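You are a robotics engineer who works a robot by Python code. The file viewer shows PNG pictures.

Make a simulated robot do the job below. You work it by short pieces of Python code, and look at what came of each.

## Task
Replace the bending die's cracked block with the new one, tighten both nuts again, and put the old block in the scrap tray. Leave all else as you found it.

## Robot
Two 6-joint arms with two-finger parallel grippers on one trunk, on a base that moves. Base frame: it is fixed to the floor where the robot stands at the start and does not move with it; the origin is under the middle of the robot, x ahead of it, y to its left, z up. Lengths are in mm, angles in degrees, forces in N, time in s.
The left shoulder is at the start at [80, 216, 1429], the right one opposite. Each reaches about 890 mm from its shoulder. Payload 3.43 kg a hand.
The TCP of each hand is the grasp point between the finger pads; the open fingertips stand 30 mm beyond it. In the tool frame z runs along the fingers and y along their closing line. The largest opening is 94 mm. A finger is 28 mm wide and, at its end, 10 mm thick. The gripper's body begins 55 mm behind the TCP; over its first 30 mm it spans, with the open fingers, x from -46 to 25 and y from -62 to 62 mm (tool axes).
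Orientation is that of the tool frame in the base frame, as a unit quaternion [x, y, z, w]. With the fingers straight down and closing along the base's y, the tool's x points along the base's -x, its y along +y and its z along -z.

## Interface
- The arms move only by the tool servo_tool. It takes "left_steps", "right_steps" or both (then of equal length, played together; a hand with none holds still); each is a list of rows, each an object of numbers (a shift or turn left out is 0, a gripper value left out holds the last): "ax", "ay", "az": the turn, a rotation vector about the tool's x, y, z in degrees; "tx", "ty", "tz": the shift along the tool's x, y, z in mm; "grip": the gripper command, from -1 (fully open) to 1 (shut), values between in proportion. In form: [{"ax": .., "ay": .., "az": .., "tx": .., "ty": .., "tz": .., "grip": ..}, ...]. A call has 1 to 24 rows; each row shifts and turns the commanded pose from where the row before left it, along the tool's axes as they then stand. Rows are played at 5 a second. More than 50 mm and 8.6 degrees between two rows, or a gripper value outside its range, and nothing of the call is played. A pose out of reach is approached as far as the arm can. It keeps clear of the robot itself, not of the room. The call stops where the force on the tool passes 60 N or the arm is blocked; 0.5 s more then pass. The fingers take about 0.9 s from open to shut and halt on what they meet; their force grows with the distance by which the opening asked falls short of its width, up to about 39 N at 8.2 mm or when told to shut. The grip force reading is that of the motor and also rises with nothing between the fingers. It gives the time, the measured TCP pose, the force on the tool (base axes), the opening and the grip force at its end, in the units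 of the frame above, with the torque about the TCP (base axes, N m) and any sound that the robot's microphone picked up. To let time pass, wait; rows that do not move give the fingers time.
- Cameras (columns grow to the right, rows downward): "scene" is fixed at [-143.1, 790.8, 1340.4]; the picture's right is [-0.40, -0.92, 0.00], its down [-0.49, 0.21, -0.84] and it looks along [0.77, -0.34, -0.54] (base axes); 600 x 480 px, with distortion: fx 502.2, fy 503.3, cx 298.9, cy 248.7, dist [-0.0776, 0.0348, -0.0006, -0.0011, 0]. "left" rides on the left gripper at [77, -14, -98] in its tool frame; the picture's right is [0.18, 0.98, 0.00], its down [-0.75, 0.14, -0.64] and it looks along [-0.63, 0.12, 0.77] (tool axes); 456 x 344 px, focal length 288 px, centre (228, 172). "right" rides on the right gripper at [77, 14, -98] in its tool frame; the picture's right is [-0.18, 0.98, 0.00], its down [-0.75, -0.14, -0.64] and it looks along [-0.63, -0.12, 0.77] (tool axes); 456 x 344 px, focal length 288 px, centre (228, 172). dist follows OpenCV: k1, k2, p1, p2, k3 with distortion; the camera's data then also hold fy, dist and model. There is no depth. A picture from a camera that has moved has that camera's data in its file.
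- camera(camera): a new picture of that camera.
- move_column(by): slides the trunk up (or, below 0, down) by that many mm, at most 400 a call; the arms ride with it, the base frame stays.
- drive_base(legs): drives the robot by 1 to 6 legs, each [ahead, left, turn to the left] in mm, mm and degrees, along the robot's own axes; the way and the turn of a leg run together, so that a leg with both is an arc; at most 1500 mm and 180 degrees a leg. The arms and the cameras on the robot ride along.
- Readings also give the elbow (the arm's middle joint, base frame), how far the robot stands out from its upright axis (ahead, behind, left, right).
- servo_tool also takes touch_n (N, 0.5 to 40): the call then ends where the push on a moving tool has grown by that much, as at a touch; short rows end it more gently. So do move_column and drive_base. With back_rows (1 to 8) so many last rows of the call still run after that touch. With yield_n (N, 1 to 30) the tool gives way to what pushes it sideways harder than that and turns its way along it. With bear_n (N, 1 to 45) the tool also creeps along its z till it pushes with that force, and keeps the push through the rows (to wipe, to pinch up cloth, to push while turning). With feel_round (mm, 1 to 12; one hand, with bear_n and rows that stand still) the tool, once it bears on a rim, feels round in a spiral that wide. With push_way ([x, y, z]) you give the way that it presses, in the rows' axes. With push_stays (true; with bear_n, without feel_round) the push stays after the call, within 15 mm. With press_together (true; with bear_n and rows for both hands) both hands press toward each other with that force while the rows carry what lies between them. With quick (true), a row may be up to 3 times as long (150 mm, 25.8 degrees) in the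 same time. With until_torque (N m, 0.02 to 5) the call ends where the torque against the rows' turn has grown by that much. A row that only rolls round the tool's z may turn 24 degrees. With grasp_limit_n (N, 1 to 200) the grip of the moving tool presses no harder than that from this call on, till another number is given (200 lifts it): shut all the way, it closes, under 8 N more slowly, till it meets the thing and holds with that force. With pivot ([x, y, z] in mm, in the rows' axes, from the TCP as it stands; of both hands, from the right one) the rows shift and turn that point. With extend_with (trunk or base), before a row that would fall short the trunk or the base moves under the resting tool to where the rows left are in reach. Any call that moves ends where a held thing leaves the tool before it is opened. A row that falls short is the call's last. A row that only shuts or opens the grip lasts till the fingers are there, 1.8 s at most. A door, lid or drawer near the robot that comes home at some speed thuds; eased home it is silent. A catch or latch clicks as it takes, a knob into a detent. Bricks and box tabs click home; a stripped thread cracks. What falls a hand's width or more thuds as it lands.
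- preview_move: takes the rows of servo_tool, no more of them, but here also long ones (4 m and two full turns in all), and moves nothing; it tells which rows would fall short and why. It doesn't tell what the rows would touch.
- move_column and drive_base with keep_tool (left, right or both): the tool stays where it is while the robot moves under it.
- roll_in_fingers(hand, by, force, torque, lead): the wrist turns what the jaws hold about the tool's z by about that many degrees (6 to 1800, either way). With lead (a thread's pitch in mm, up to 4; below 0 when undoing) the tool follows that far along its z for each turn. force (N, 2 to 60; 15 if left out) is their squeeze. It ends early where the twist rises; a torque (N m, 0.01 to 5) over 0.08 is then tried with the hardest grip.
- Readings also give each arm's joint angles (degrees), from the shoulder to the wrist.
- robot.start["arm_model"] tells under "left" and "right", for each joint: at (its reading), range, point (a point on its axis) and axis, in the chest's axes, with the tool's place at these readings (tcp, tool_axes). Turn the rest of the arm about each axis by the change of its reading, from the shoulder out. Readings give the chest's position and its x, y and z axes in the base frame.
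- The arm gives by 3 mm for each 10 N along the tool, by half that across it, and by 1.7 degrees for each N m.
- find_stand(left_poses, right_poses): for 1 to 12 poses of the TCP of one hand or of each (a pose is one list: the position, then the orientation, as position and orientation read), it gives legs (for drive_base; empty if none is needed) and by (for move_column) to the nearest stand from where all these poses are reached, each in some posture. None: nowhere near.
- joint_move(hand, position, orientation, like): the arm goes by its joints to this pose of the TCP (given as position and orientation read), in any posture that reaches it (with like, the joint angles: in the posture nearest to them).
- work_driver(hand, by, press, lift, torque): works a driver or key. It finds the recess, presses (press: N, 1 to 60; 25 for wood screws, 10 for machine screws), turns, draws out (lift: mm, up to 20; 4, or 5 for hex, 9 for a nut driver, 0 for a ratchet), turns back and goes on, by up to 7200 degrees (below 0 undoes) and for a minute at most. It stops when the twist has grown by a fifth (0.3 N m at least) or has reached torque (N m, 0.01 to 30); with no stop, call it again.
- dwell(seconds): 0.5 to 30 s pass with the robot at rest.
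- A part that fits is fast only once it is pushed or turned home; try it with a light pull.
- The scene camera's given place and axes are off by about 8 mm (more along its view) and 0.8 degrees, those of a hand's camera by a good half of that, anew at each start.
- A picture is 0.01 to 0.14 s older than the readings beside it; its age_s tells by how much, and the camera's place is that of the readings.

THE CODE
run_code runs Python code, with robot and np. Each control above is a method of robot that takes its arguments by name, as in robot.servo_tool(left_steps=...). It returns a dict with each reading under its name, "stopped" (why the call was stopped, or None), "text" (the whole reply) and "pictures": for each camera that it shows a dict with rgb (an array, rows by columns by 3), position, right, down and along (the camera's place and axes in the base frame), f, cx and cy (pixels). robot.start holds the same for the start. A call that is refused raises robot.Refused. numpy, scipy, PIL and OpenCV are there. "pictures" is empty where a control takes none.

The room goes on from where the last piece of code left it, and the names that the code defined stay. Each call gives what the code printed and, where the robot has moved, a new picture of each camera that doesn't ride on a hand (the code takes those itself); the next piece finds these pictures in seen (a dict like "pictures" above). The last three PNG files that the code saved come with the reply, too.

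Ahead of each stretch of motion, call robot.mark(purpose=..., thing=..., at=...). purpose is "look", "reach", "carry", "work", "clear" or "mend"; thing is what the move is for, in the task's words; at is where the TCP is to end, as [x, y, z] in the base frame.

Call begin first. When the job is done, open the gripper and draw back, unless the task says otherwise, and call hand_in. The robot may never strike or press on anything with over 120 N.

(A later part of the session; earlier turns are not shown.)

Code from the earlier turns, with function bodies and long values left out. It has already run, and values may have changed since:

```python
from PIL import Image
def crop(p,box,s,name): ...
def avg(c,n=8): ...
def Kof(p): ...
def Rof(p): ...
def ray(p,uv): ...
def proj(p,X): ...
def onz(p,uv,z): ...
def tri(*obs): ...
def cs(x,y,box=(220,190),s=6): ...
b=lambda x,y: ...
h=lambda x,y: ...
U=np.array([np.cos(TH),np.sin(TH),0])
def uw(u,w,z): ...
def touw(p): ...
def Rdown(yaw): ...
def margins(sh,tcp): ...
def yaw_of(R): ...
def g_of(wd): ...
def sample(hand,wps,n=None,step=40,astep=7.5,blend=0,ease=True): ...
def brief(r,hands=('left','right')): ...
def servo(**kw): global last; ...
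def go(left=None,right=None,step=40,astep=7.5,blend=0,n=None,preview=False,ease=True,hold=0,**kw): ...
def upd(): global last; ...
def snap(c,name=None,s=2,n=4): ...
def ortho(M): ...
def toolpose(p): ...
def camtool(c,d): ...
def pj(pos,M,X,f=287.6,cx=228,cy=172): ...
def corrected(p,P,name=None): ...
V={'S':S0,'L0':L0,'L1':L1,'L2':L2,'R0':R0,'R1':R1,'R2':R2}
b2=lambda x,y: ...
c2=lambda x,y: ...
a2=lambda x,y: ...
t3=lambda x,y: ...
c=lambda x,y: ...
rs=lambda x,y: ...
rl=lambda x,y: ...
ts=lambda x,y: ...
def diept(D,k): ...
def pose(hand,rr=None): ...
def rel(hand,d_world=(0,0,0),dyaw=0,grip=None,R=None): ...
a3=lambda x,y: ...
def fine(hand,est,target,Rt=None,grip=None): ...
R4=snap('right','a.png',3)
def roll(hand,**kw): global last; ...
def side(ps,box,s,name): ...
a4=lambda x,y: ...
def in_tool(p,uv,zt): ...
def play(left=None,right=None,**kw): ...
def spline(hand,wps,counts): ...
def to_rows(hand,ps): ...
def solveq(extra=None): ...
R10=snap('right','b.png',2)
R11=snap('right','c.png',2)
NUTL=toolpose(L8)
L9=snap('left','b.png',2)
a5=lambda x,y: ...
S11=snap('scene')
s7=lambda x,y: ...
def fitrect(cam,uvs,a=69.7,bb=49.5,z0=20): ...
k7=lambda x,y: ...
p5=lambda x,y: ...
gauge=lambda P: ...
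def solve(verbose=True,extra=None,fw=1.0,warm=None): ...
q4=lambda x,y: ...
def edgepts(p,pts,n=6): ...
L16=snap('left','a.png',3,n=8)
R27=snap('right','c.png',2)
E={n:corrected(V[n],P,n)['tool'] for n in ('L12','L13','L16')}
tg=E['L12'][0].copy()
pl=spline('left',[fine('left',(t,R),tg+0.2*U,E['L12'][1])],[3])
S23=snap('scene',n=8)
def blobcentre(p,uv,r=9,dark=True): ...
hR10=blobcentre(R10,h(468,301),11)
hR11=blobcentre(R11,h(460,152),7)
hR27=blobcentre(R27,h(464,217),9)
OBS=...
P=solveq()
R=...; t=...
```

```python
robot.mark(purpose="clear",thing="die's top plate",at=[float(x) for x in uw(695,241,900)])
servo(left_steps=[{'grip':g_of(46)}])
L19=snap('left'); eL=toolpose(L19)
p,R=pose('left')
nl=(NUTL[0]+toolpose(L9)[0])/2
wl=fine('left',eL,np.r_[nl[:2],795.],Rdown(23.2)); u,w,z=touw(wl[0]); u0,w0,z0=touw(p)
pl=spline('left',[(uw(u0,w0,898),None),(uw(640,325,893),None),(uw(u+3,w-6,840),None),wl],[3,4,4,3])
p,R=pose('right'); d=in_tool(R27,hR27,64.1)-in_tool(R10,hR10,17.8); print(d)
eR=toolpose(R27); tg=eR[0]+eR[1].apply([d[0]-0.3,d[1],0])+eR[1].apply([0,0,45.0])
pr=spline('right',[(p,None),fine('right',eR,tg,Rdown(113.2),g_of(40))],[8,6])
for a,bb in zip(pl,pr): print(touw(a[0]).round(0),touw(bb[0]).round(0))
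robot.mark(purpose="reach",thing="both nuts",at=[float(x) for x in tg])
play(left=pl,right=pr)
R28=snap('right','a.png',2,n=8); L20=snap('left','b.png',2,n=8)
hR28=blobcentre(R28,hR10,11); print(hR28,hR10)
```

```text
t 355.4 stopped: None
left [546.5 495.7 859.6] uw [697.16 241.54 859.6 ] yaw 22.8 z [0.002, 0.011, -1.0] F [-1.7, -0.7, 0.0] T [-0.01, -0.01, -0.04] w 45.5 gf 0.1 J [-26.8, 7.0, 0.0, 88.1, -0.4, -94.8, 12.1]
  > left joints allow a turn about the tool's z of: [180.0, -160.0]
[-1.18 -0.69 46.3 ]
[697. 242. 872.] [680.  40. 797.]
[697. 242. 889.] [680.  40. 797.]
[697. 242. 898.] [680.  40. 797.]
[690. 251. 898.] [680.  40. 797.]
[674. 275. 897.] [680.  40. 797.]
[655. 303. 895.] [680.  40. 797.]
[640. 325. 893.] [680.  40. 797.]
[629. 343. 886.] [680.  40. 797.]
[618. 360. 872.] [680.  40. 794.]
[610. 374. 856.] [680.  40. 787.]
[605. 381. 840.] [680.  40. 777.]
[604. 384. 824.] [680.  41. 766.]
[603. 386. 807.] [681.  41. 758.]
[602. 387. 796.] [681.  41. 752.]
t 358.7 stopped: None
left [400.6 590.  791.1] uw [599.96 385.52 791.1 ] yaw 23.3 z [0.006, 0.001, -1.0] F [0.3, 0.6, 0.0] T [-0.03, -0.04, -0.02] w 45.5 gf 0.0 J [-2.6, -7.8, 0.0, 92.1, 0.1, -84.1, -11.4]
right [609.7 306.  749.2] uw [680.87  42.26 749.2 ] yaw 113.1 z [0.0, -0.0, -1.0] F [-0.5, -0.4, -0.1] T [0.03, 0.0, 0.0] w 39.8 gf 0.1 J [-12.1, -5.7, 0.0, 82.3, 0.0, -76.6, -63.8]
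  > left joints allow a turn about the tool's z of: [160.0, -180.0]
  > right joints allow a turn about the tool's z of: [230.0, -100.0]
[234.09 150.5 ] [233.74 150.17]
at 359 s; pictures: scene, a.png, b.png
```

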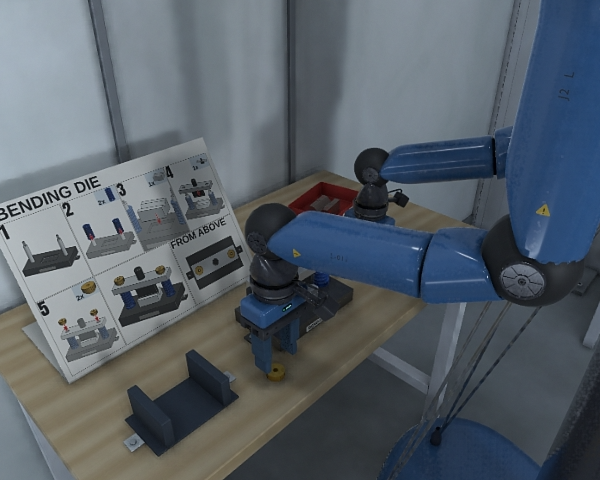

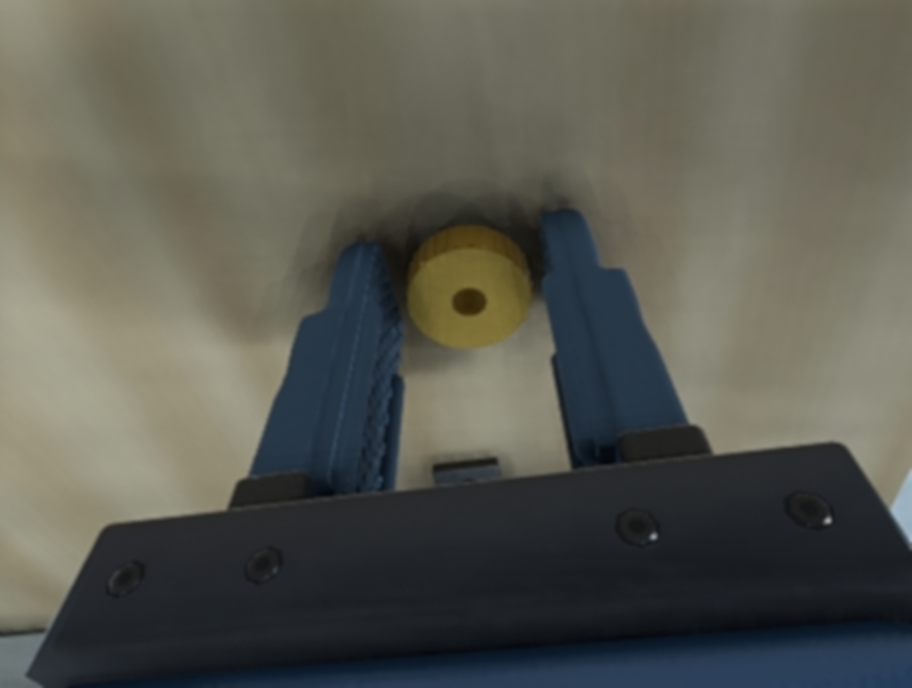

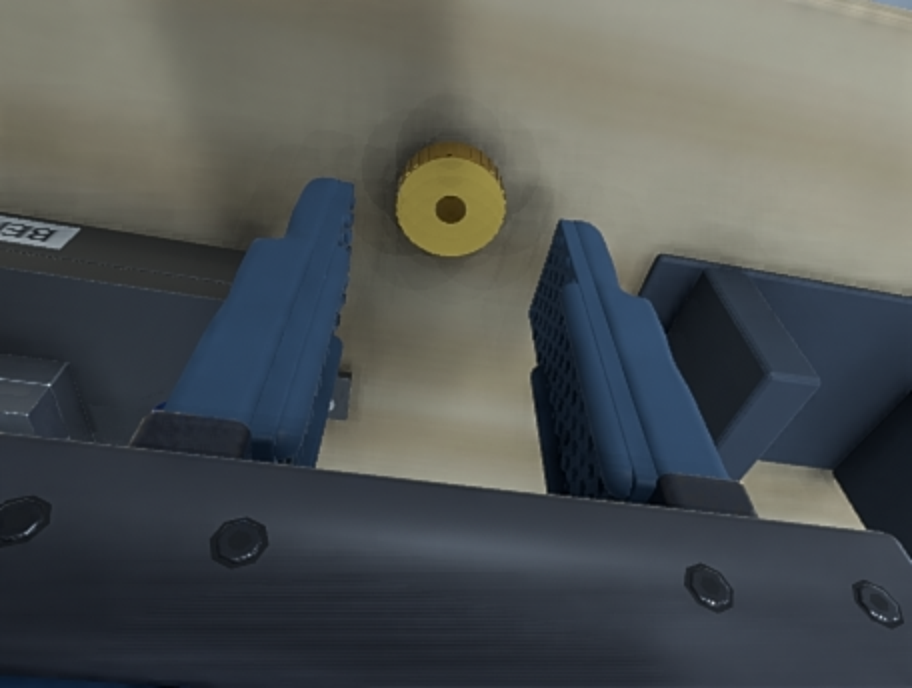

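```python
print(toolpose(R28)[0])
servo(right_steps=[{'tz':-1.0,'grip':1.0},{}])
R29=snap('right',n=8); hR29=blobcentre(R29,hR10,11); print(hR29,in_tool(R29,hR29,18.3))
SR=diept(P['D'],'studR'); eR=toolpose(R29)
wr=fine('right',eR,np.r_[SR[:2],889.],Rdown(113.2)); u,w,z=touw(wr[0]); u0,w0,z0=touw(pose('right')[0])
pr=spline('right',[(uw(u0+1,w0+4,820),None),(uw(u0+7,w0+55,893),None),(uw(u,w-15,898),None),wr],[3,4,3,2])
for a in pr: print(touw(a[0]).round(0))
robot.mark(purpose="carry",thing="right nut",at=[float(SR[0]),float(SR[1]),866.])
play(right=pr)
R30=snap('right','a.png',3,n=8); S24=snap('scene',n=8); crop(S24,(228,200,368,350),7,'b.png')
```

```text
[609.58 306.58 749.12]
t 359.5 stopped: None
right [609.1 305.7 751. ] uw [680.2   42.22 751.  ] yaw 113.1 z [0.002, -0.001, -1.0] F [1.1, 0.0, 0.5] T [-0.03, -0.02, 0.01] w 28.9 gf 39.0 J [-12.1, -5.7, 0.0, 82.5, 0.0, -76.7, -63.8]
  > right joints allow a turn about the tool's z of: [230.0, -100.0]
[233.04 149.88] [-0.56 -0.42 18.3 ]
[680.  43. 769.]
[681.  44. 796.]
[681.  46. 820.]
[682.  53. 842.]
[683.  65. 865.]
[685.  81. 884.]
[687.  97. 893.]
[690. 117. 896.]
[693. 138. 897.]
[695. 154. 898.]
[695. 164. 894.]
[695. 169. 889.]
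t 362.5 stopped: None
right [573.1 428.  889.4] uw [695.07 168.84 889.4 ] yaw 113.1 z [0.0, -0.0, -1.0] F [-0.7, -0.3, -0.6] T [-0.03, 0.01, -0.02] w 28.9 gf 39.5 J [-28.3, 4.7, 0.0, 96.1, 0.0, -100.8, -47.5]
  > right joints allow a turn about the tool's z of: [220.0, -120.0]
at 363 s; pictures: scene, a.png, b.png
```

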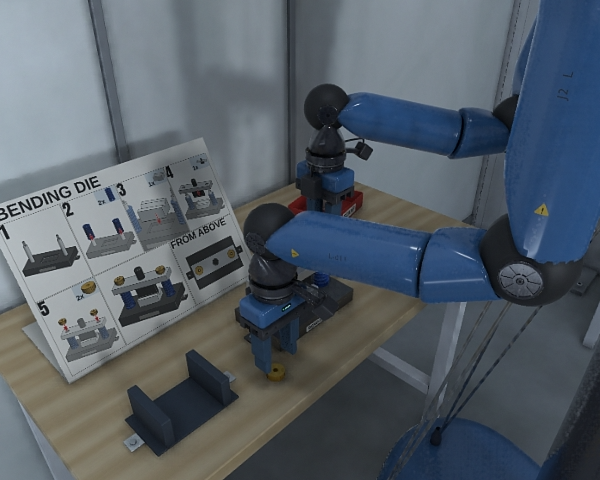

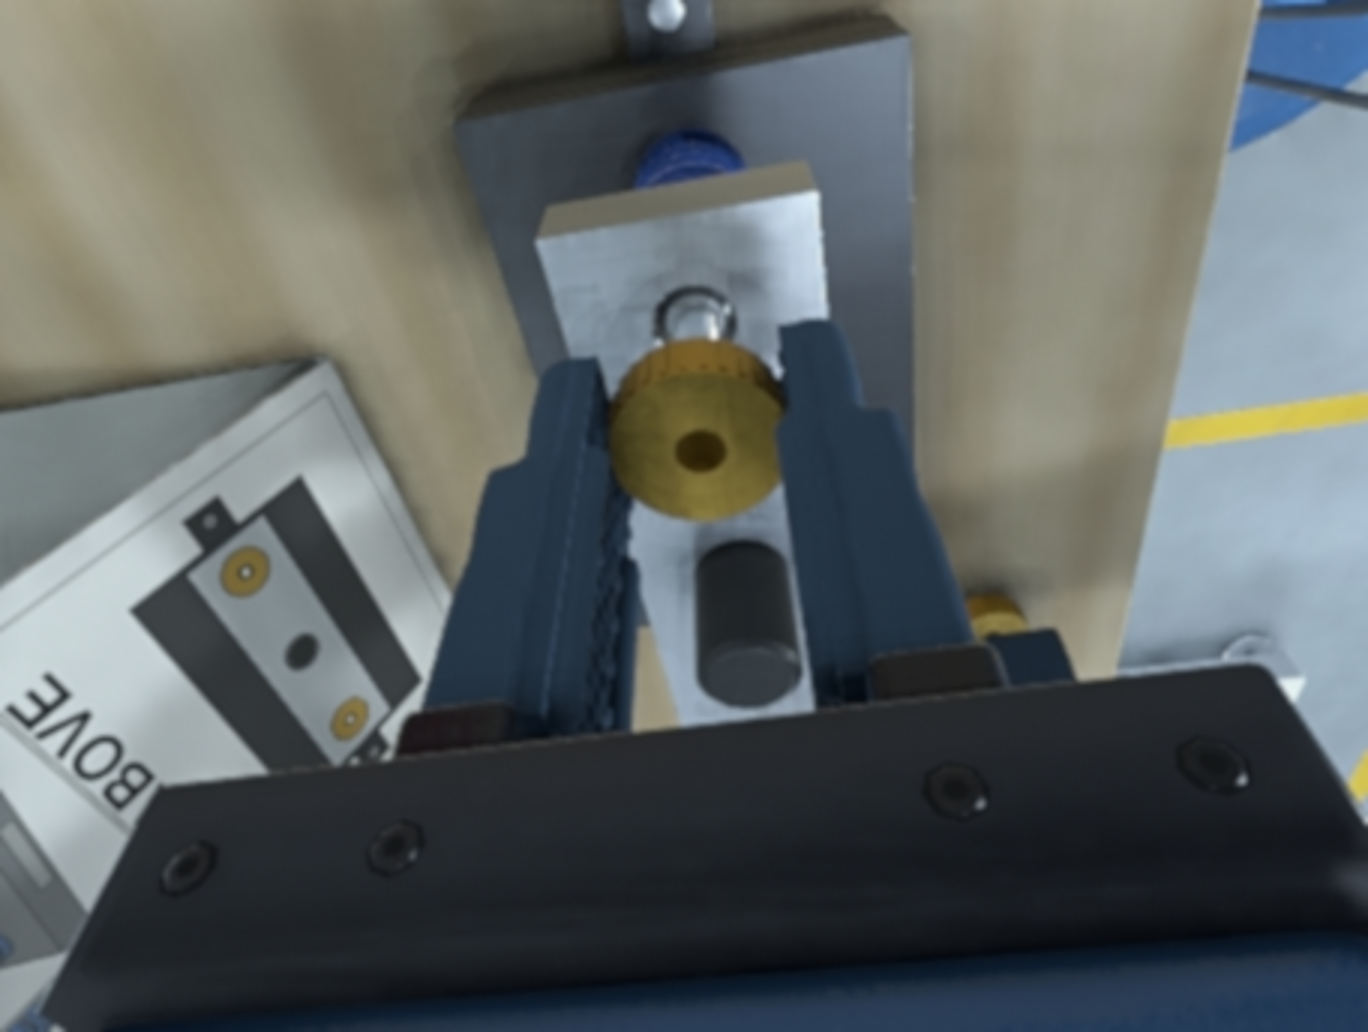

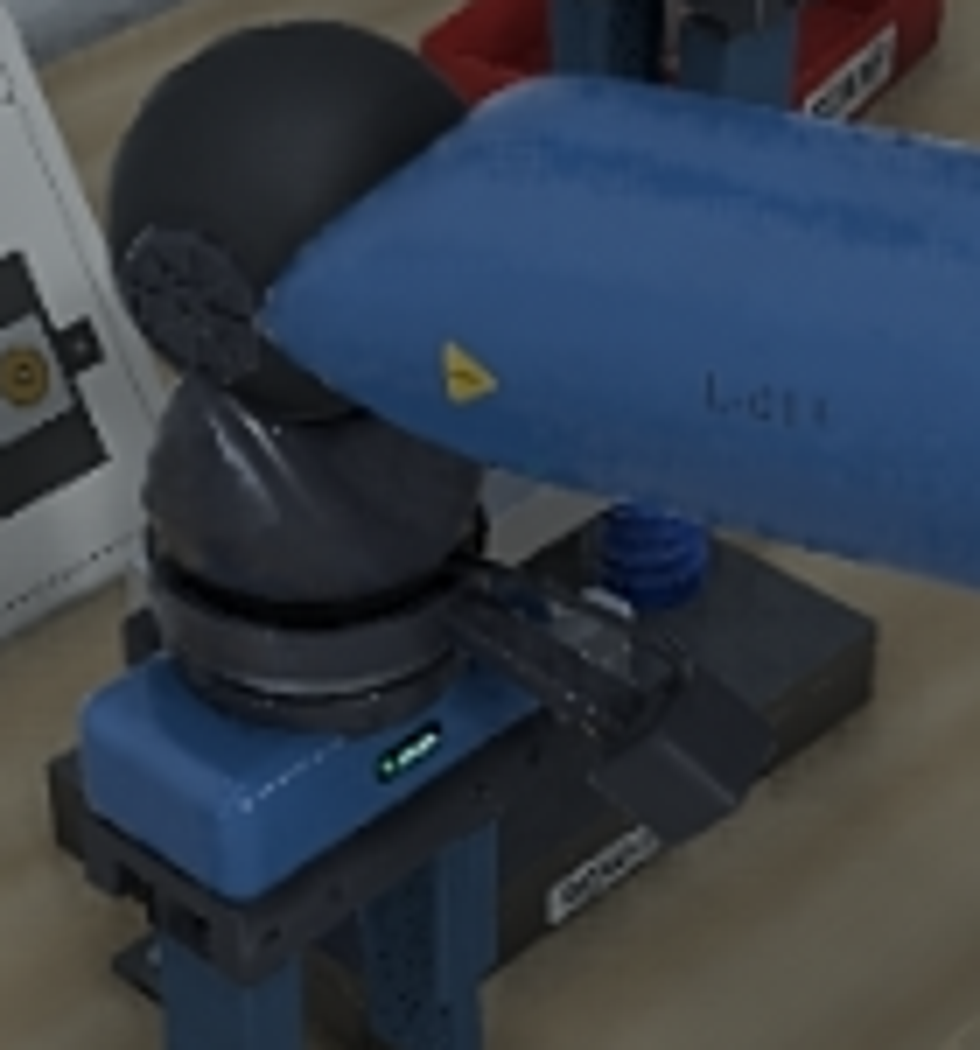

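```python
V['R30']=R30
OBS+=[('R30','pBR',t3(535,240)),('R30','pFR',t3(821,191)),('R30','bBR',t3(455,123)),('R30','bFR',t3(910,35)),('R30','tabR',t3(666,12)),('R30','shank',t3(750,676)),('R30','cardNutR',t3(245,572)),('R30','cardNutL',t3(350,719)),('R30','cardHub',t3(302,651)),('R30','cardR',t3(329,358))]
P=solveq()
q=corrected(R30,P,'R30'); t,R=q['tool']; SR=diept(P['D'],'studR')
print(t,yaw_of(R),R.as_matrix()[:,2].round(4).tolist(),'stud in tool',R.inv().apply(SR-t))
hR30=blobcentre(R30,hR10,11); print(hR30,in_tool(R30,hR30,18.3))
im=Image.fromarray(R30['rgb']).crop((200,80,270,130)).resize((70*14,50*14),Image.BICUBIC)
from PIL import ImageDraw
dr=ImageDraw.Draw(im)
for rad,zz,col in ((8.5,827.4,'red'),(4,827.4,'lime')):
    for a in np.radians(np.arange(0,360,15)):
        x,y=(proj(q,[SR[0]+rad*np.cos(a),SR[1]+rad*np.sin(a),zz])[0]-[200,80]+.5)*14; dr.ellipse((x-2,y-2,x+2,y+2),fill=col)
im.save('a.png')
```

```text
('L0', 'pFL') [-1.23  0.39]
('R12', 'studL') [0.13 1.61]
('R30', 'pBR') [1.26 0.12]
('R30', 'pFR') [-1.2 -0.2]
iters 3 cost 104.87436203586623 641 283
scene [ 5.75 -4.08 -3.02  0.4  -0.07  0.33]
left [-6.05  3.63  7.14 -0.08  0.09 -0.07]
right [ 5.11 -2.66 -1.21 -0.04 -0.15  0.04]
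fing [13.3  29.92  0.84]
{'x': 544.8, 'y': 494.7, 'yaw': 23.0, 'zt': 827.5, 'pl': 94.5, 'pw': 26.6, 'pt': 17.3, 's': 71.7, 'zs': 845.2, 'zk': 861.4, 'bl': 99.1, 'bw': 59.2, 'zb': 746.6, 'z0': 721.4, 'tab': 111.6, 'ztab': 727.0}
[572.31 428.61 889.09] 113.28732887646656 [0.0008, -0.0008, -1.0] stud in tool [ 0.11 -0.49 43.89]
[233.08 149.89] [-0.56 -0.39 18.3 ]
at 363 s; pictures: a.png
```

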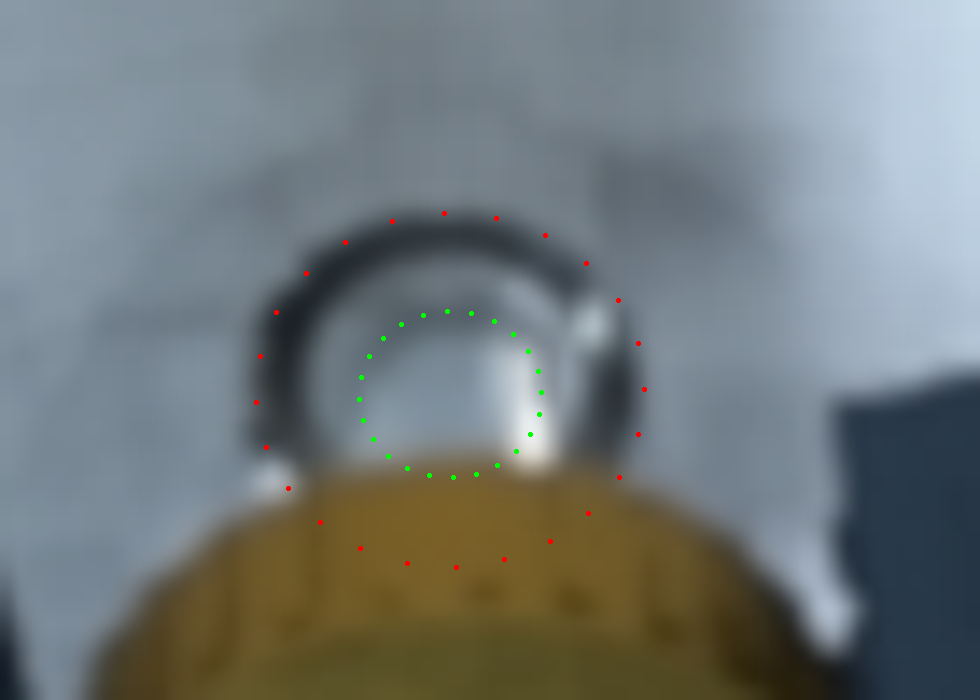

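```python
servo(right_steps=[{'tx':0.3,'ty':-0.1,'tz':4.0},{'tz':4.0}]+[{'tz':2.0}]*10,touch_n=5)
R31=snap('right','a.png',3,n=8); print(toolpose(R31)[0],blobcentre(R31,hR10,11))
```

```text
t 365.6 stopped: stopped in row 12 (right hand): the force on the tool changed by as much as was asked; the commanded pose now lies on the row's line, as far along as the tool got
right [572.6 429.6 864.4] uw [695.24 170.5  864.4 ] yaw 113.3 z [0.003, 0.005, -1.0] F [1.7, 3.0, -2.5] T [0.09, -0.03, -0.01] w 28.9 gf 39.5 J [-28.4, 4.5, 0.0, 91.9, 0.0, -96.2, -47.5]
  > right joints allow a turn about the tool's z of: [220.0, -120.0]
  > stopped in row 12 (right hand): the force on the tool changed by as much as was asked; the commanded pose now lies on the row's line, as far along as the tool got
[571.7  429.3  864.04] [233.28 150.84]
at 366 s; pictures: scene, a.png
```

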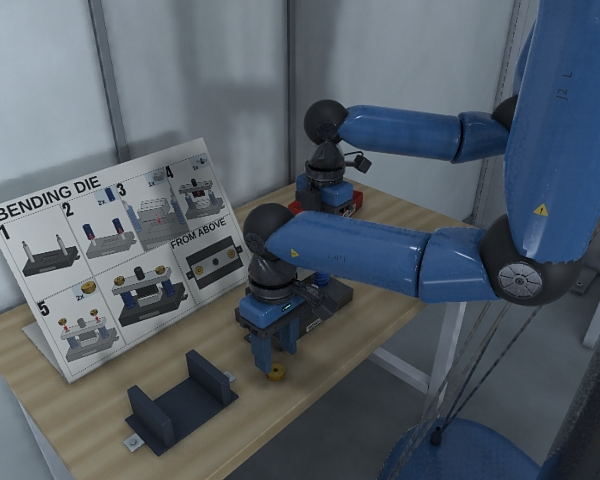

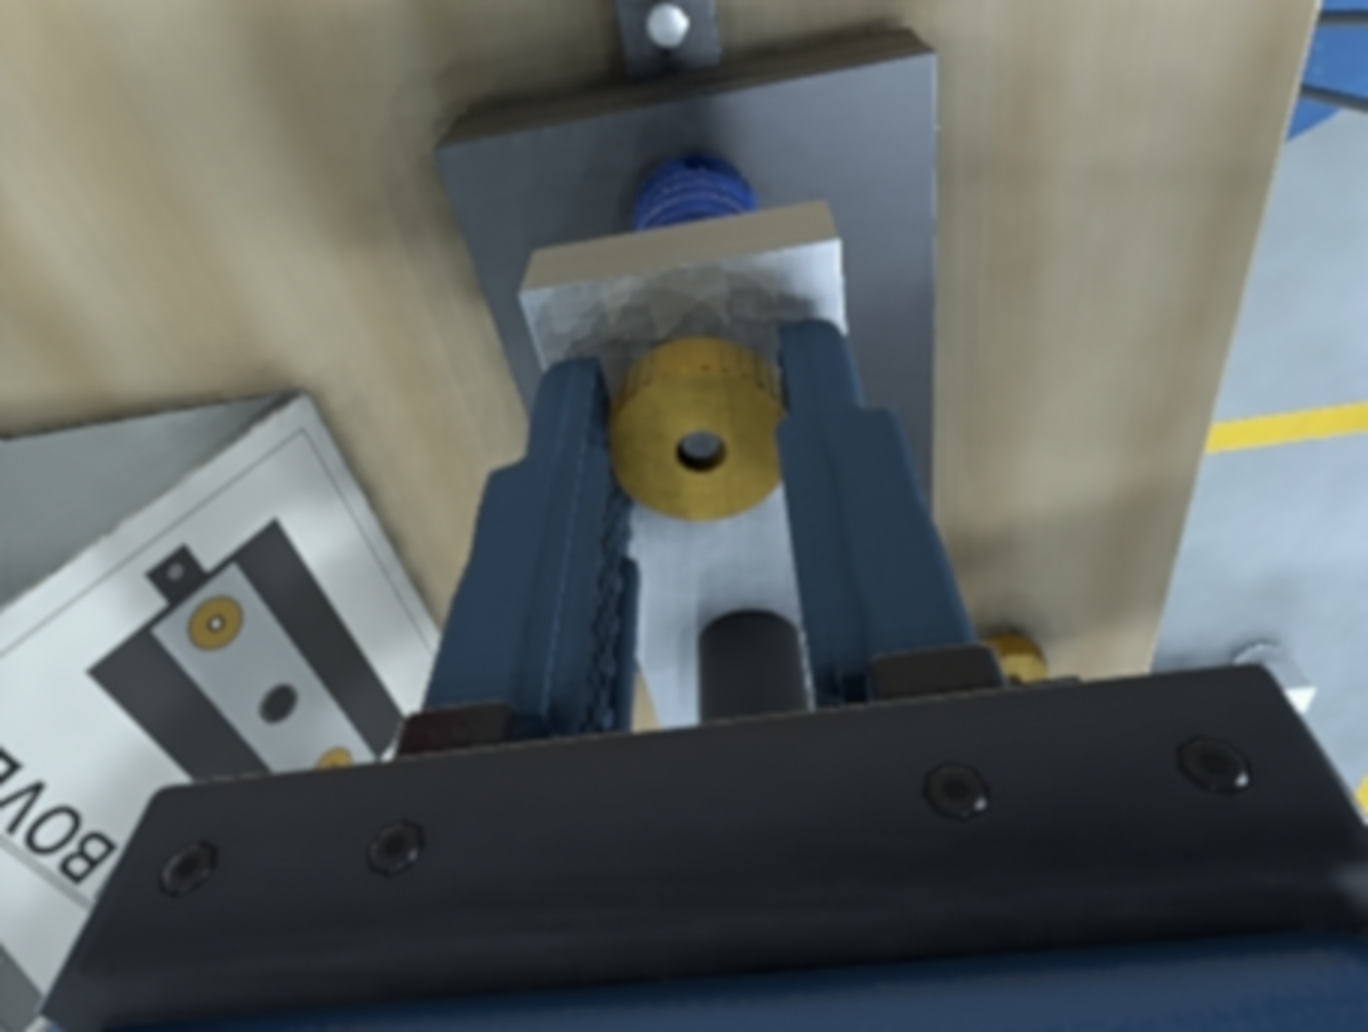

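```python
robot.mark(purpose="work",thing="right nut",at=[float(SR[0]),float(SR[1]),859.5])
rr=roll('right',by=1800,force=20,lead=1.25,torque=0.9)
R32=snap('right','a.png',3,n=8)
```

```text
t 427.0 stopped: None
right [573.9 428.5 861.9] uw [696.   168.98 861.9 ] yaw -87.9 z [0.004, -0.004, -1.0] F [0.6, 1.4, -0.3] T [-0.02, 0.03, -0.03] w 45.0 gf 0.1 J [-28.4, 4.8, 0.0, 90.8, -0.3, -95.8, 153.6]
  > fingers rolled: 1100.0
  > strokes: 7
at 427 s; pictures: scene, a.png
```

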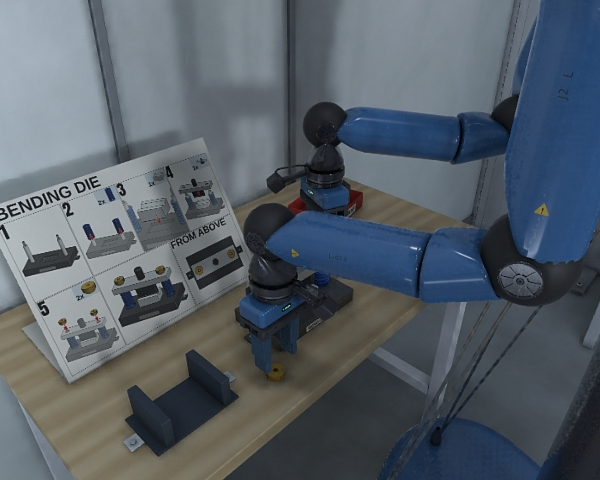

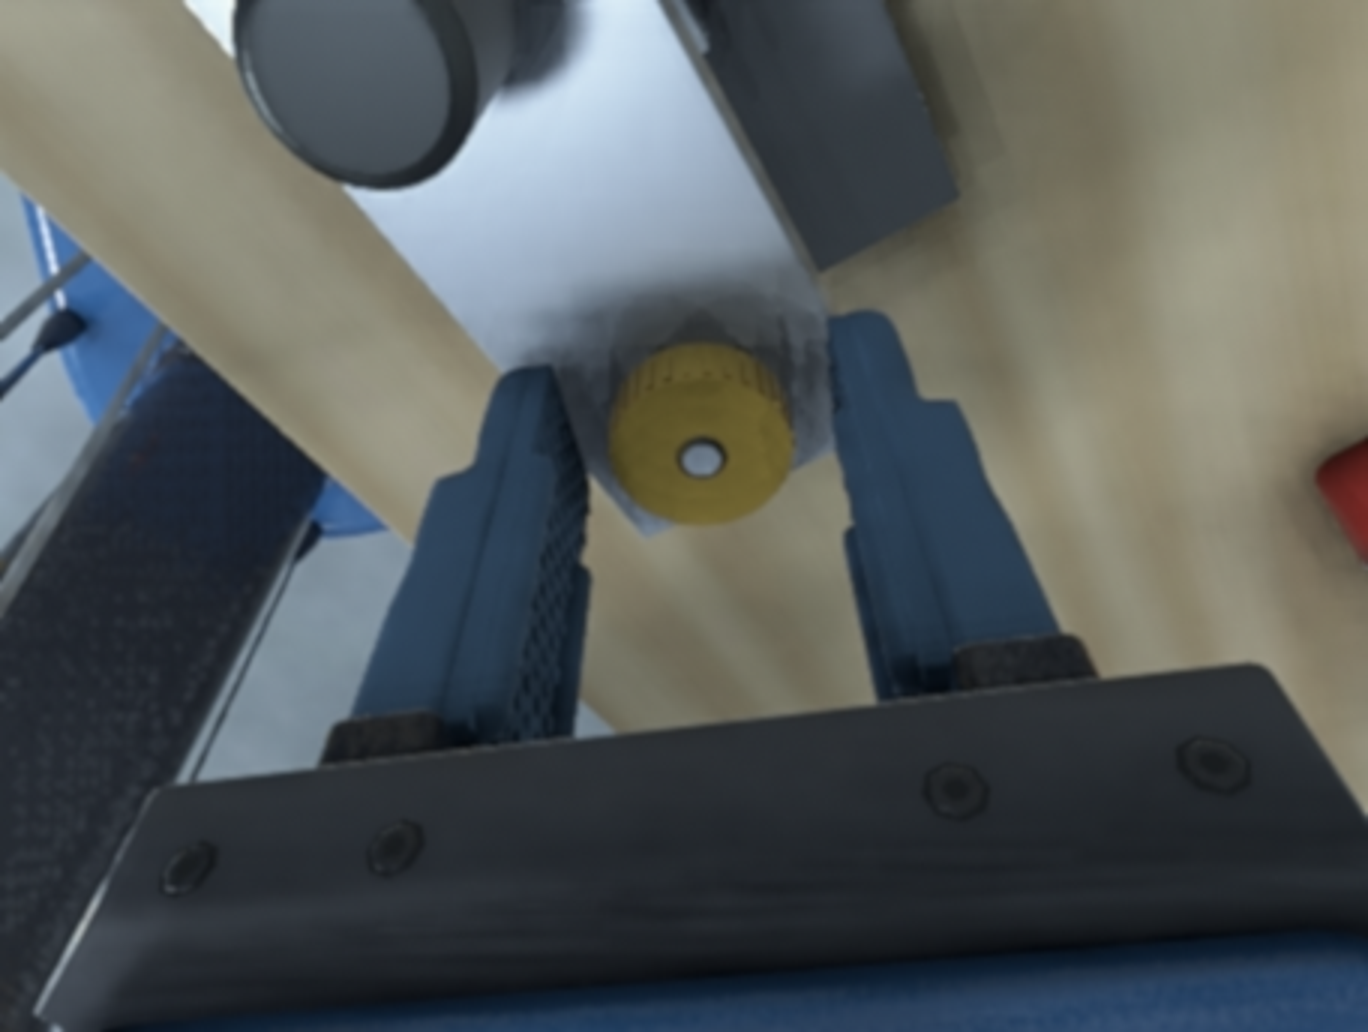

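```python
rr=roll('right',by=900,force=20,lead=1.25,torque=0.9)
R33=snap('right','a.png',3,n=8); side([R4,R33],(198,108,270,180),10,'b.png')
```

```text
t 473.3 stopped: it turns too hard, or the strokes slip, at about 0.59 N m
right [573.5 428.9 858.4] uw [695.79 169.51 858.4 ] yaw -1.8 z [0.004, -0.004, -1.0] F [-0.7, -0.7, 0.0] T [-0.02, -0.02, -0.02] w 45.4 gf 0.0 J [-28.4, 4.8, 0.0, 90.5, -0.4, -95.3, 67.7]
  > fingers rolled: 415.0
  > strokes: 5
  > stopped: it turns too hard, or the strokes slip, at about 0.59 N m
at 473 s; pictures: scene, a.png, b.png
```

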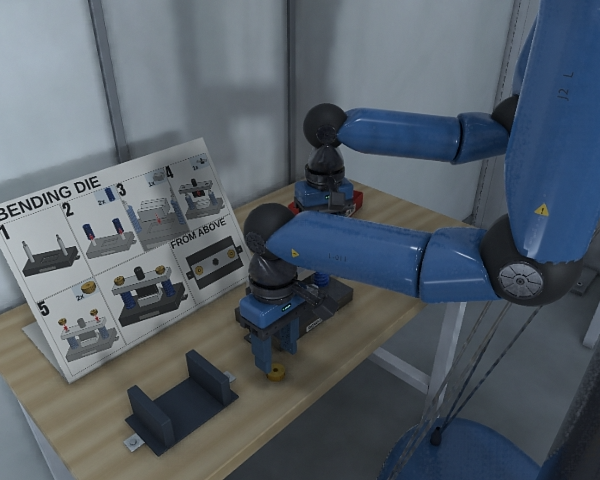

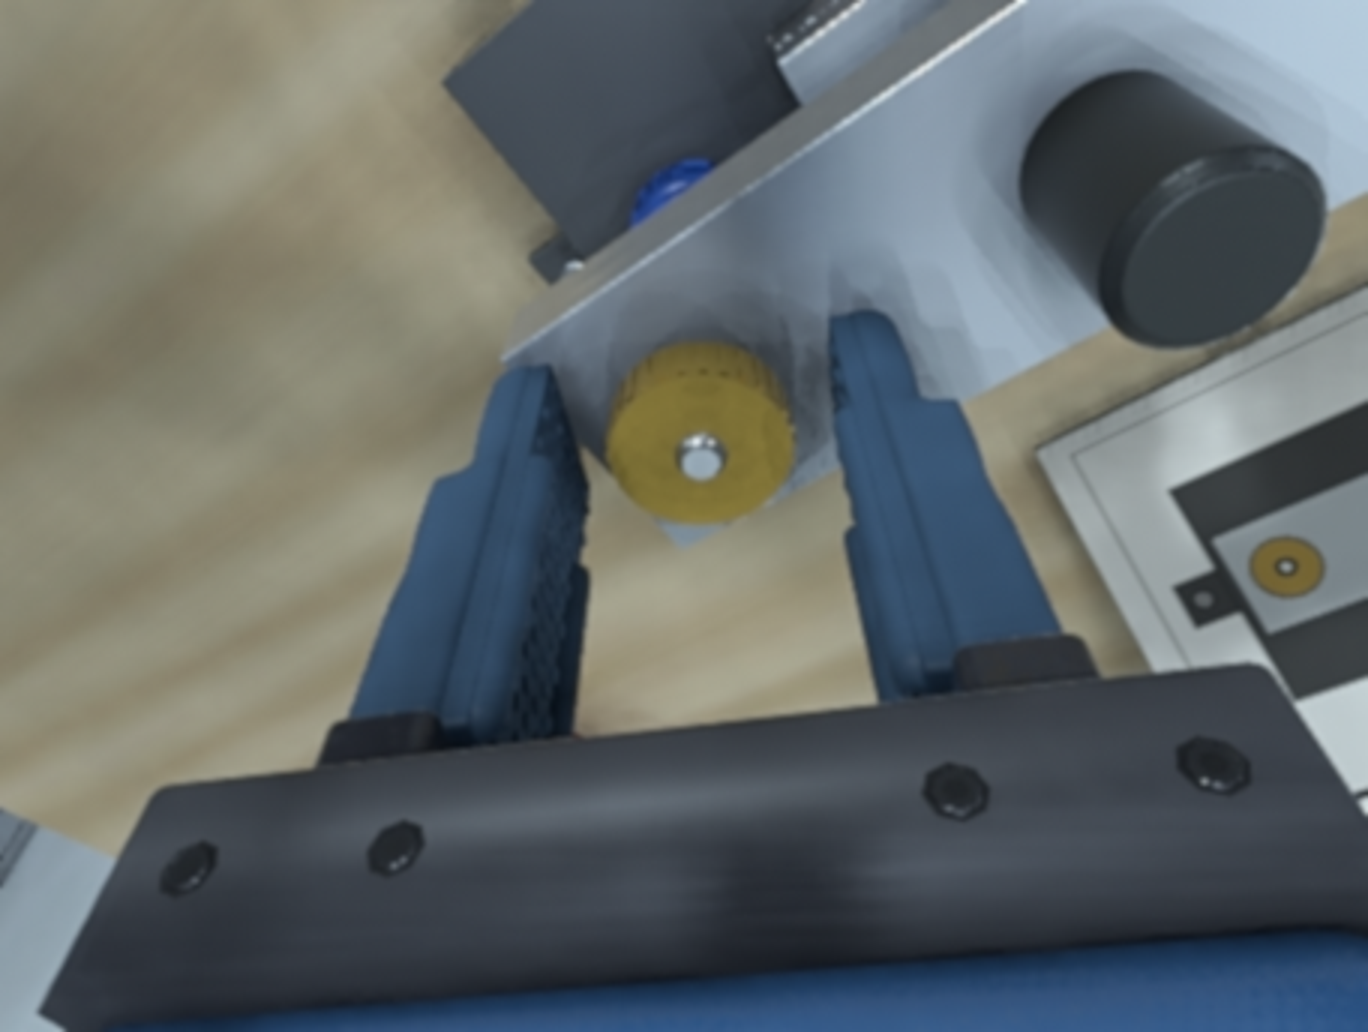

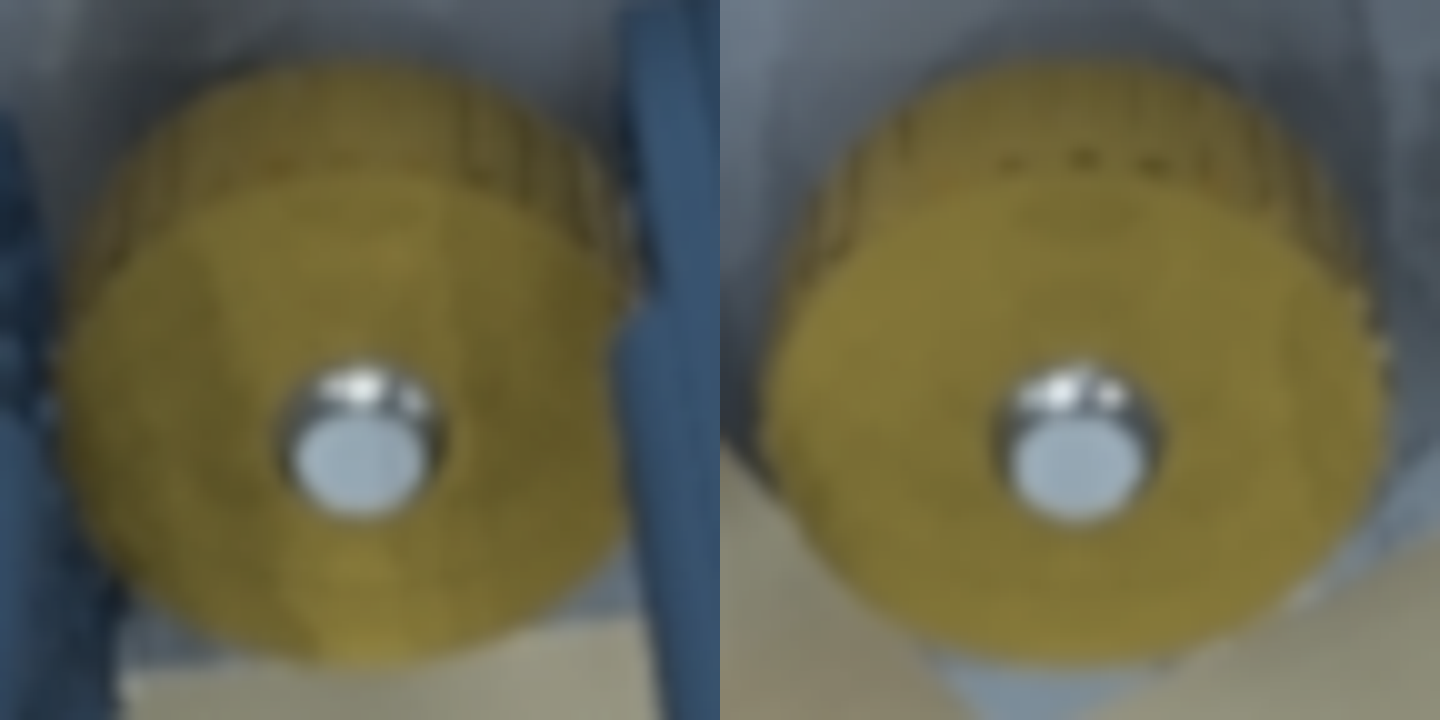

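```python
hL9=blobcentre(L9,h(448,276),12); hL20=blobcentre(L20,h(451,209),10); zL9=toolpose(L9)[0][2]; eL=toolpose(L20); print(hL9,hL20,zL9,eL[0],pose('left')[0])
zn=19.7; a_=in_tool(L9,hL9,zn); b_=in_tool(L20,hL20,zn+eL[0][2]-zL9); print(a_,b_)
d=b_-a_; tg=eL[0]+eL[1].apply([d[0]+0.5*a_[0],d[1]+0.5*a_[1],d[2]+0.7]); print(tg,toolpose(L9)[0])
pl=spline('left',[(pose('left')[0],None),fine('left',eL,tg,Rdown(23.2),g_of(40))],[4,6])
p,R=pose('right'); u0,w0,z0=touw(p)
pr=spline('right',[(uw(u0,w0,895),None),(uw(660,10,925),Rdown(23.1))],[3,7])
robot.mark(purpose="reach",thing="left nut",at=[float(x) for x in tg])
play(left=pl,right=pr)
L21=snap('left','a.png',2,n=8); hL21=blobcentre(L21,hL9,12); eL=toolpose(L21); print(hL21,eL[0],in_tool(L21,hL21,zn+eL[0][2]-zL9))
```

```text
[223.63 137.72] [224.89 104.33] 753.2369665227106 [400.63 589.85 791.58] [400.8 590.2 791.1]
[ 0.06 -0.1  19.7 ] [-2.6   0.62 58.05]
[403.03 591.56 752.55] [402.26 591.67 753.24]
t 475.8 stopped: None
left [401.5 592.1 752.5] uw [601.61 387.1  752.5 ] yaw 23.3 z [0.002, -0.008, -1.0] F [0.9, -0.5, 0.0] T [-0.02, 0.0, 0.01] w 39.9 gf 0.1 J [-2.5, -5.3, 0.0, 82.5, 0.4, -77.3, -11.7]
right [606.  268.5 925. ] uw [662.75   9.22 925.  ] yaw 23.0 z [0.003, 0.005, -1.0] F [0.4, -0.7, 0.5] T [-0.01, -0.03, 0.01] w 45.4 gf 0.0 J [-7.7, -12.5, 0.0, 120.5, 0.1, -107.8, 22.1]
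  > left joints allow a turn about the tool's z of: [160.0, -180.0]
  > right joints allow a turn about the tool's z of: [150.0, -190.0]
[223.96 138.61] [402.38 591.4  753.02] [-0.24  0.11 19.48]
at 476 s; pictures: scene, a.png
```

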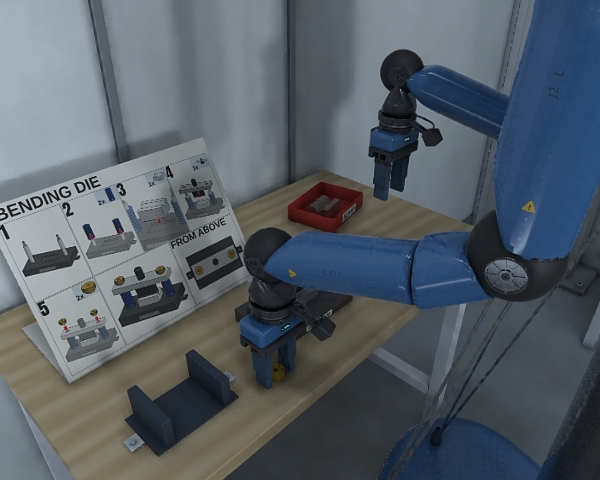

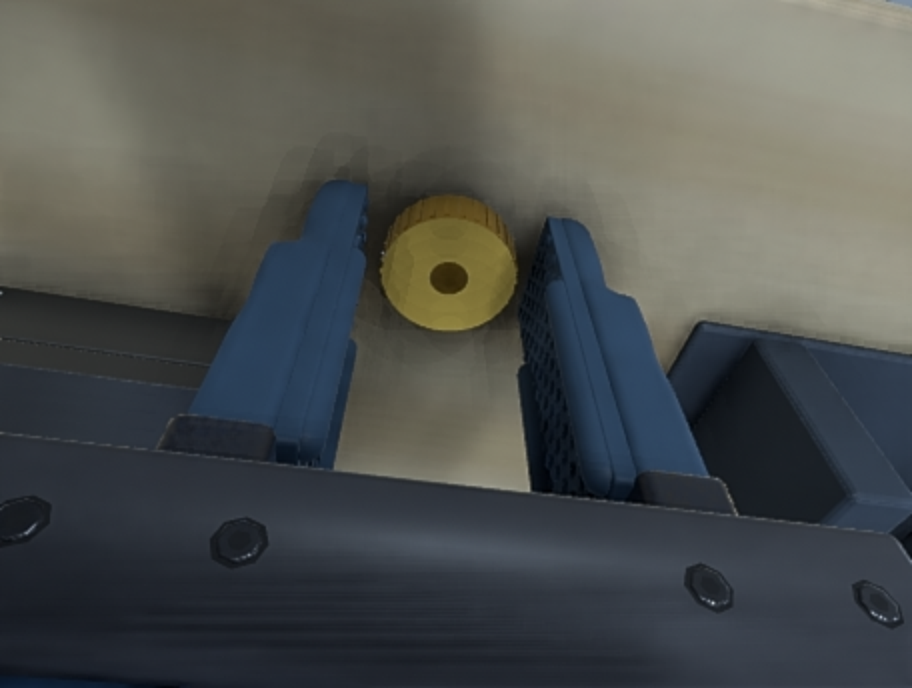

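```python
servo(left_steps=[{'grip':1.0},{}])
L22=snap('left',n=8); hL22=blobcentre(L22,hL9,12); eL=toolpose(L22); print(hL22,in_tool(L22,hL22,19.3),eL[1].as_matrix()[:,2].round(4).tolist())
SL=diept(P['D'],'studL')
wl=fine('left',eL,np.r_[SL[:2],890.],Rdown(23.2)); u,w,z=touw(wl[0]); u0,w0,z0=touw(pose('left')[0])
pl=spline('left',[(uw(u0+1,w0-1,820),None),(uw(u0+35,w0-28,893),None),(uw(u-12,w+9,899),None),wl],[3,4,3,2])
for a in pl: print(touw(a[0]).round(0))
robot.mark(purpose="carry",thing="left nut",at=[float(SL[0]),float(SL[1]),867.])
play(left=pl)
L23=snap('left','a.png',3,n=8); S25=snap('scene',n=8); crop(S25,(228,200,368,350),7,'b.png')
```

```text
t 476.7 stopped: None
left [401.9 592.1 752.3] uw [601.98 386.95 752.3 ] yaw 23.3 z [-0.005, -0.003, -1.0] F [0.1, -0.7, 0.2] T [-0.01, 0.01, 0.0] w 28.1 gf 38.8 J [-2.8, -5.1, 0.0, 82.3, 0.0, -77.6, -11.3]
  > left joints allow a turn about the tool's z of: [160.0, -180.0]
[223.91 138.56] [-0.1   0.06 19.3 ] [-0.0057, -0.0044, -1.0]
[602. 387. 770.]
[602. 386. 796.]
[603. 386. 820.]
[607. 383. 842.]
[615. 377. 865.]
[626. 368. 883.]
[637. 359. 893.]
[652. 347. 896.]
[670. 333. 898.]
[683. 322. 899.]
[690. 317. 895.]
[695. 313. 890.]
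t 479.6 stopped: None
left [516.2 561.8 890.1] uw [695.23 314.23 890.1 ] yaw 23.3 z [-0.001, -0.006, -1.0] F [0.6, -0.9, -0.1] T [0.0, -0.01, 0.02] w 28.1 gf 38.9 J [-15.9, 5.6, 0.0, 95.3, 0.3, -101.1, 1.9]
  > left joints allow a turn about the tool's z of: [170.0, -170.0]
at 480 s; pictures: scene, a.png, b.png
```

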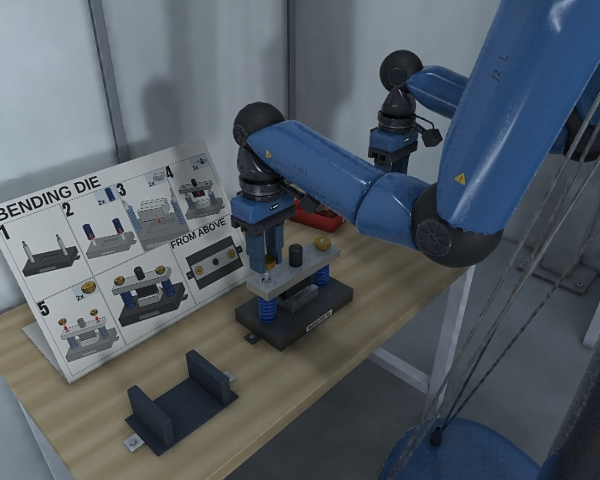

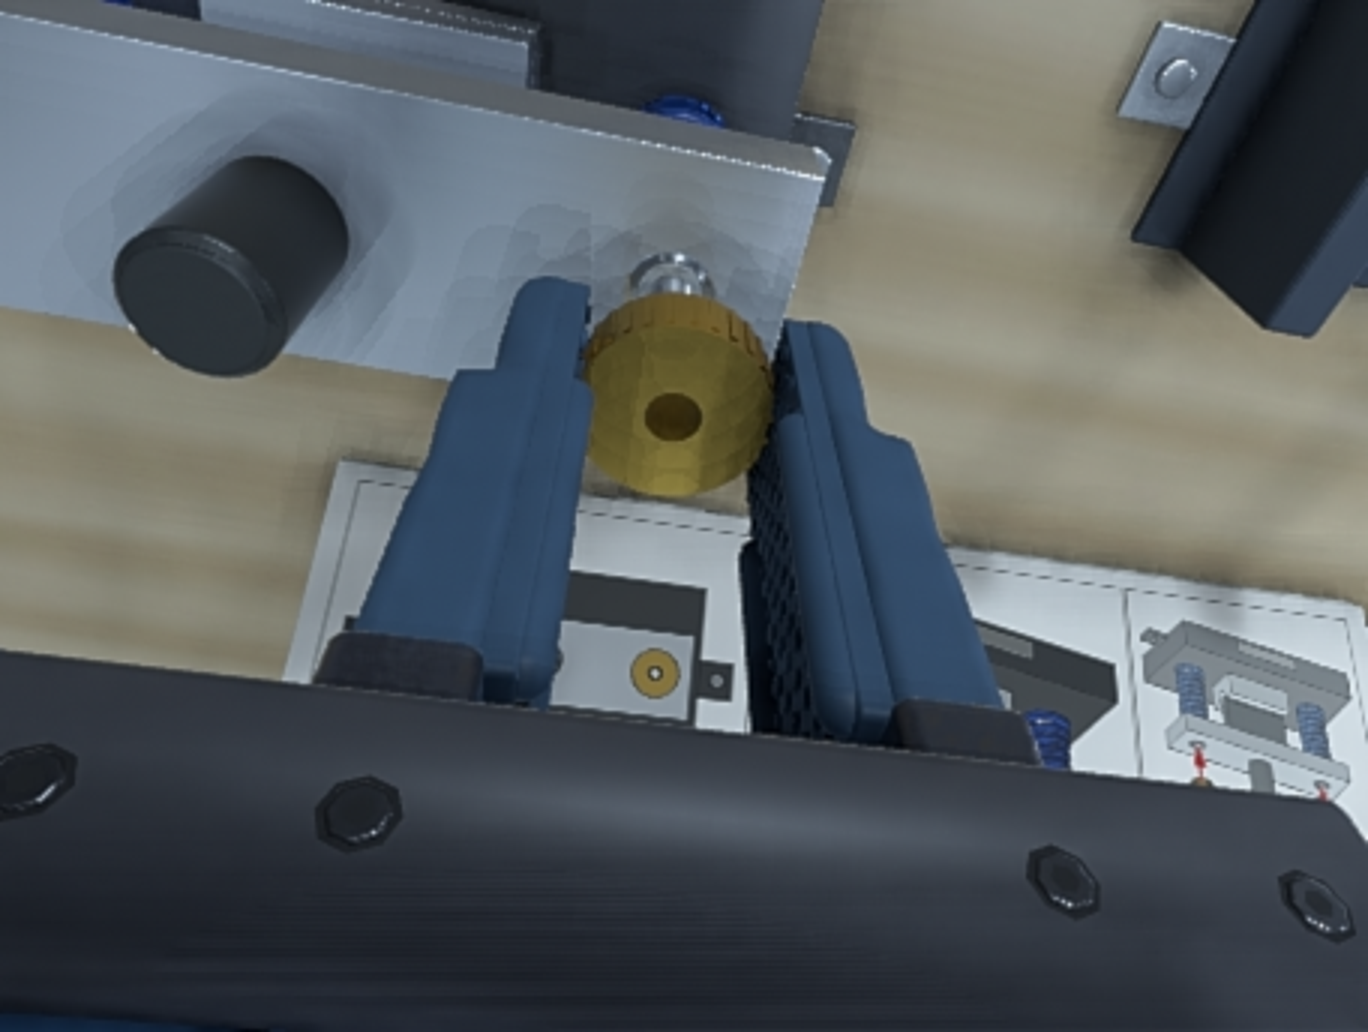

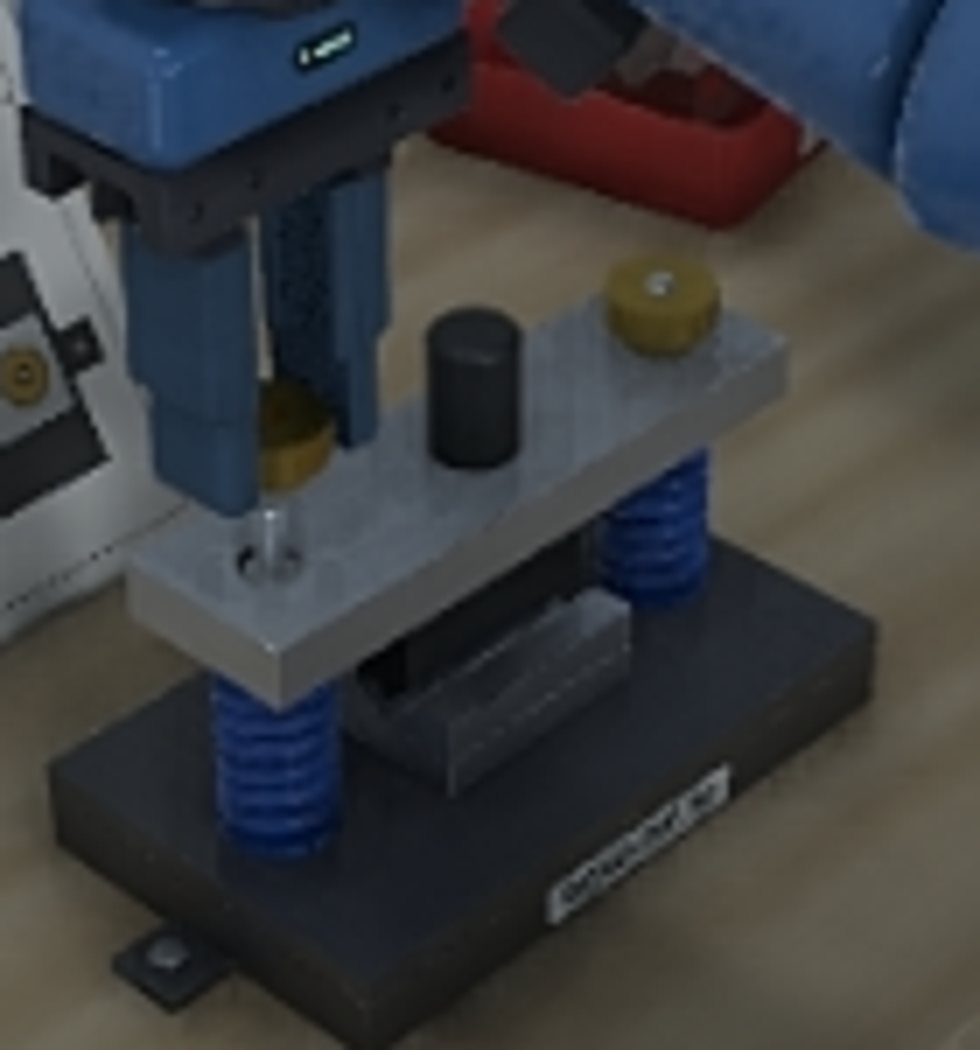

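```python
V['L23']=L23
OBS+=[('L23','pFL',t3(827,180)),('L23','shank',t3(191,309)),('L23','cardNutL',t3(654,673)),('L23','cardR',t3(338,461)),('L23','rTabR',t3(1159,21)),('L23','rWallBR',t3(1266,328))]
P=solveq()
q=corrected(L23,P,'L23'); t,R=q['tool']; SL=diept(P['D'],'studL'); st=R.inv().apply(SL-t)
print(t,yaw_of(R),R.as_matrix()[:,2].round(4).tolist(),'stud in tool',st)
hL23=blobcentre(L23,hL9,12); print(hL23,in_tool(L23,hL23,19.3))
im=Image.fromarray(L23['rgb']).crop((190,70,260,120)).resize((70*14,50*14),Image.BICUBIC)
dr=ImageDraw.Draw(im)
for rad,zz,col in ((8.5,827.4,'red'),(4,827.4,'lime')):
    for a in np.radians(np.arange(0,360,15)):
        x,y=(proj(q,[SL[0]+rad*np.cos(a),SL[1]+rad*np.sin(a),zz])[0]-[190,70]+.5)*14; dr.ellipse((x-2,y-2,x+2,y+2),fill=col)
im.save('a.png')
```

```text
('L0', 'pFL') [-1.19  0.44]
('R12', 'studL') [0.12 1.63]
('R30', 'pBR') [1.28 0.11]
('R30', 'pFR') [-1.23 -0.2 ]
iters 3 cost 110.96414865698932 659 289
scene [ 5.88 -3.94 -3.07  0.39 -0.09  0.34]
left [-6.05  3.6   7.17 -0.08  0.07 -0.08]
right [ 5.11 -2.63 -1.24 -0.04 -0.13  0.03]
fing [13.3  29.93  0.84]
{'x': 544.8, 'y': 494.7, 'yaw': 23.0, 'zt': 827.5, 'pl': 94.5, 'pw': 26.6, 'pt': 17.3, 's': 71.7, 'zs': 845.2, 'zk': 861.4, 'bl': 99.1, 'bw': 59.2, 'zb': 746.7, 'z0': 721.5, 'tab': 111.6, 'ztab': 727.1}
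[515.73 561.58 889.54] 23.316855393371327 [-0.0028, -0.0049, -1.0] stud in tool [-0.8  -1.08 44.3 ]
[223.94 138.57] [-0.09  0.08 19.3 ]
at 480 s; pictures: a.png
```

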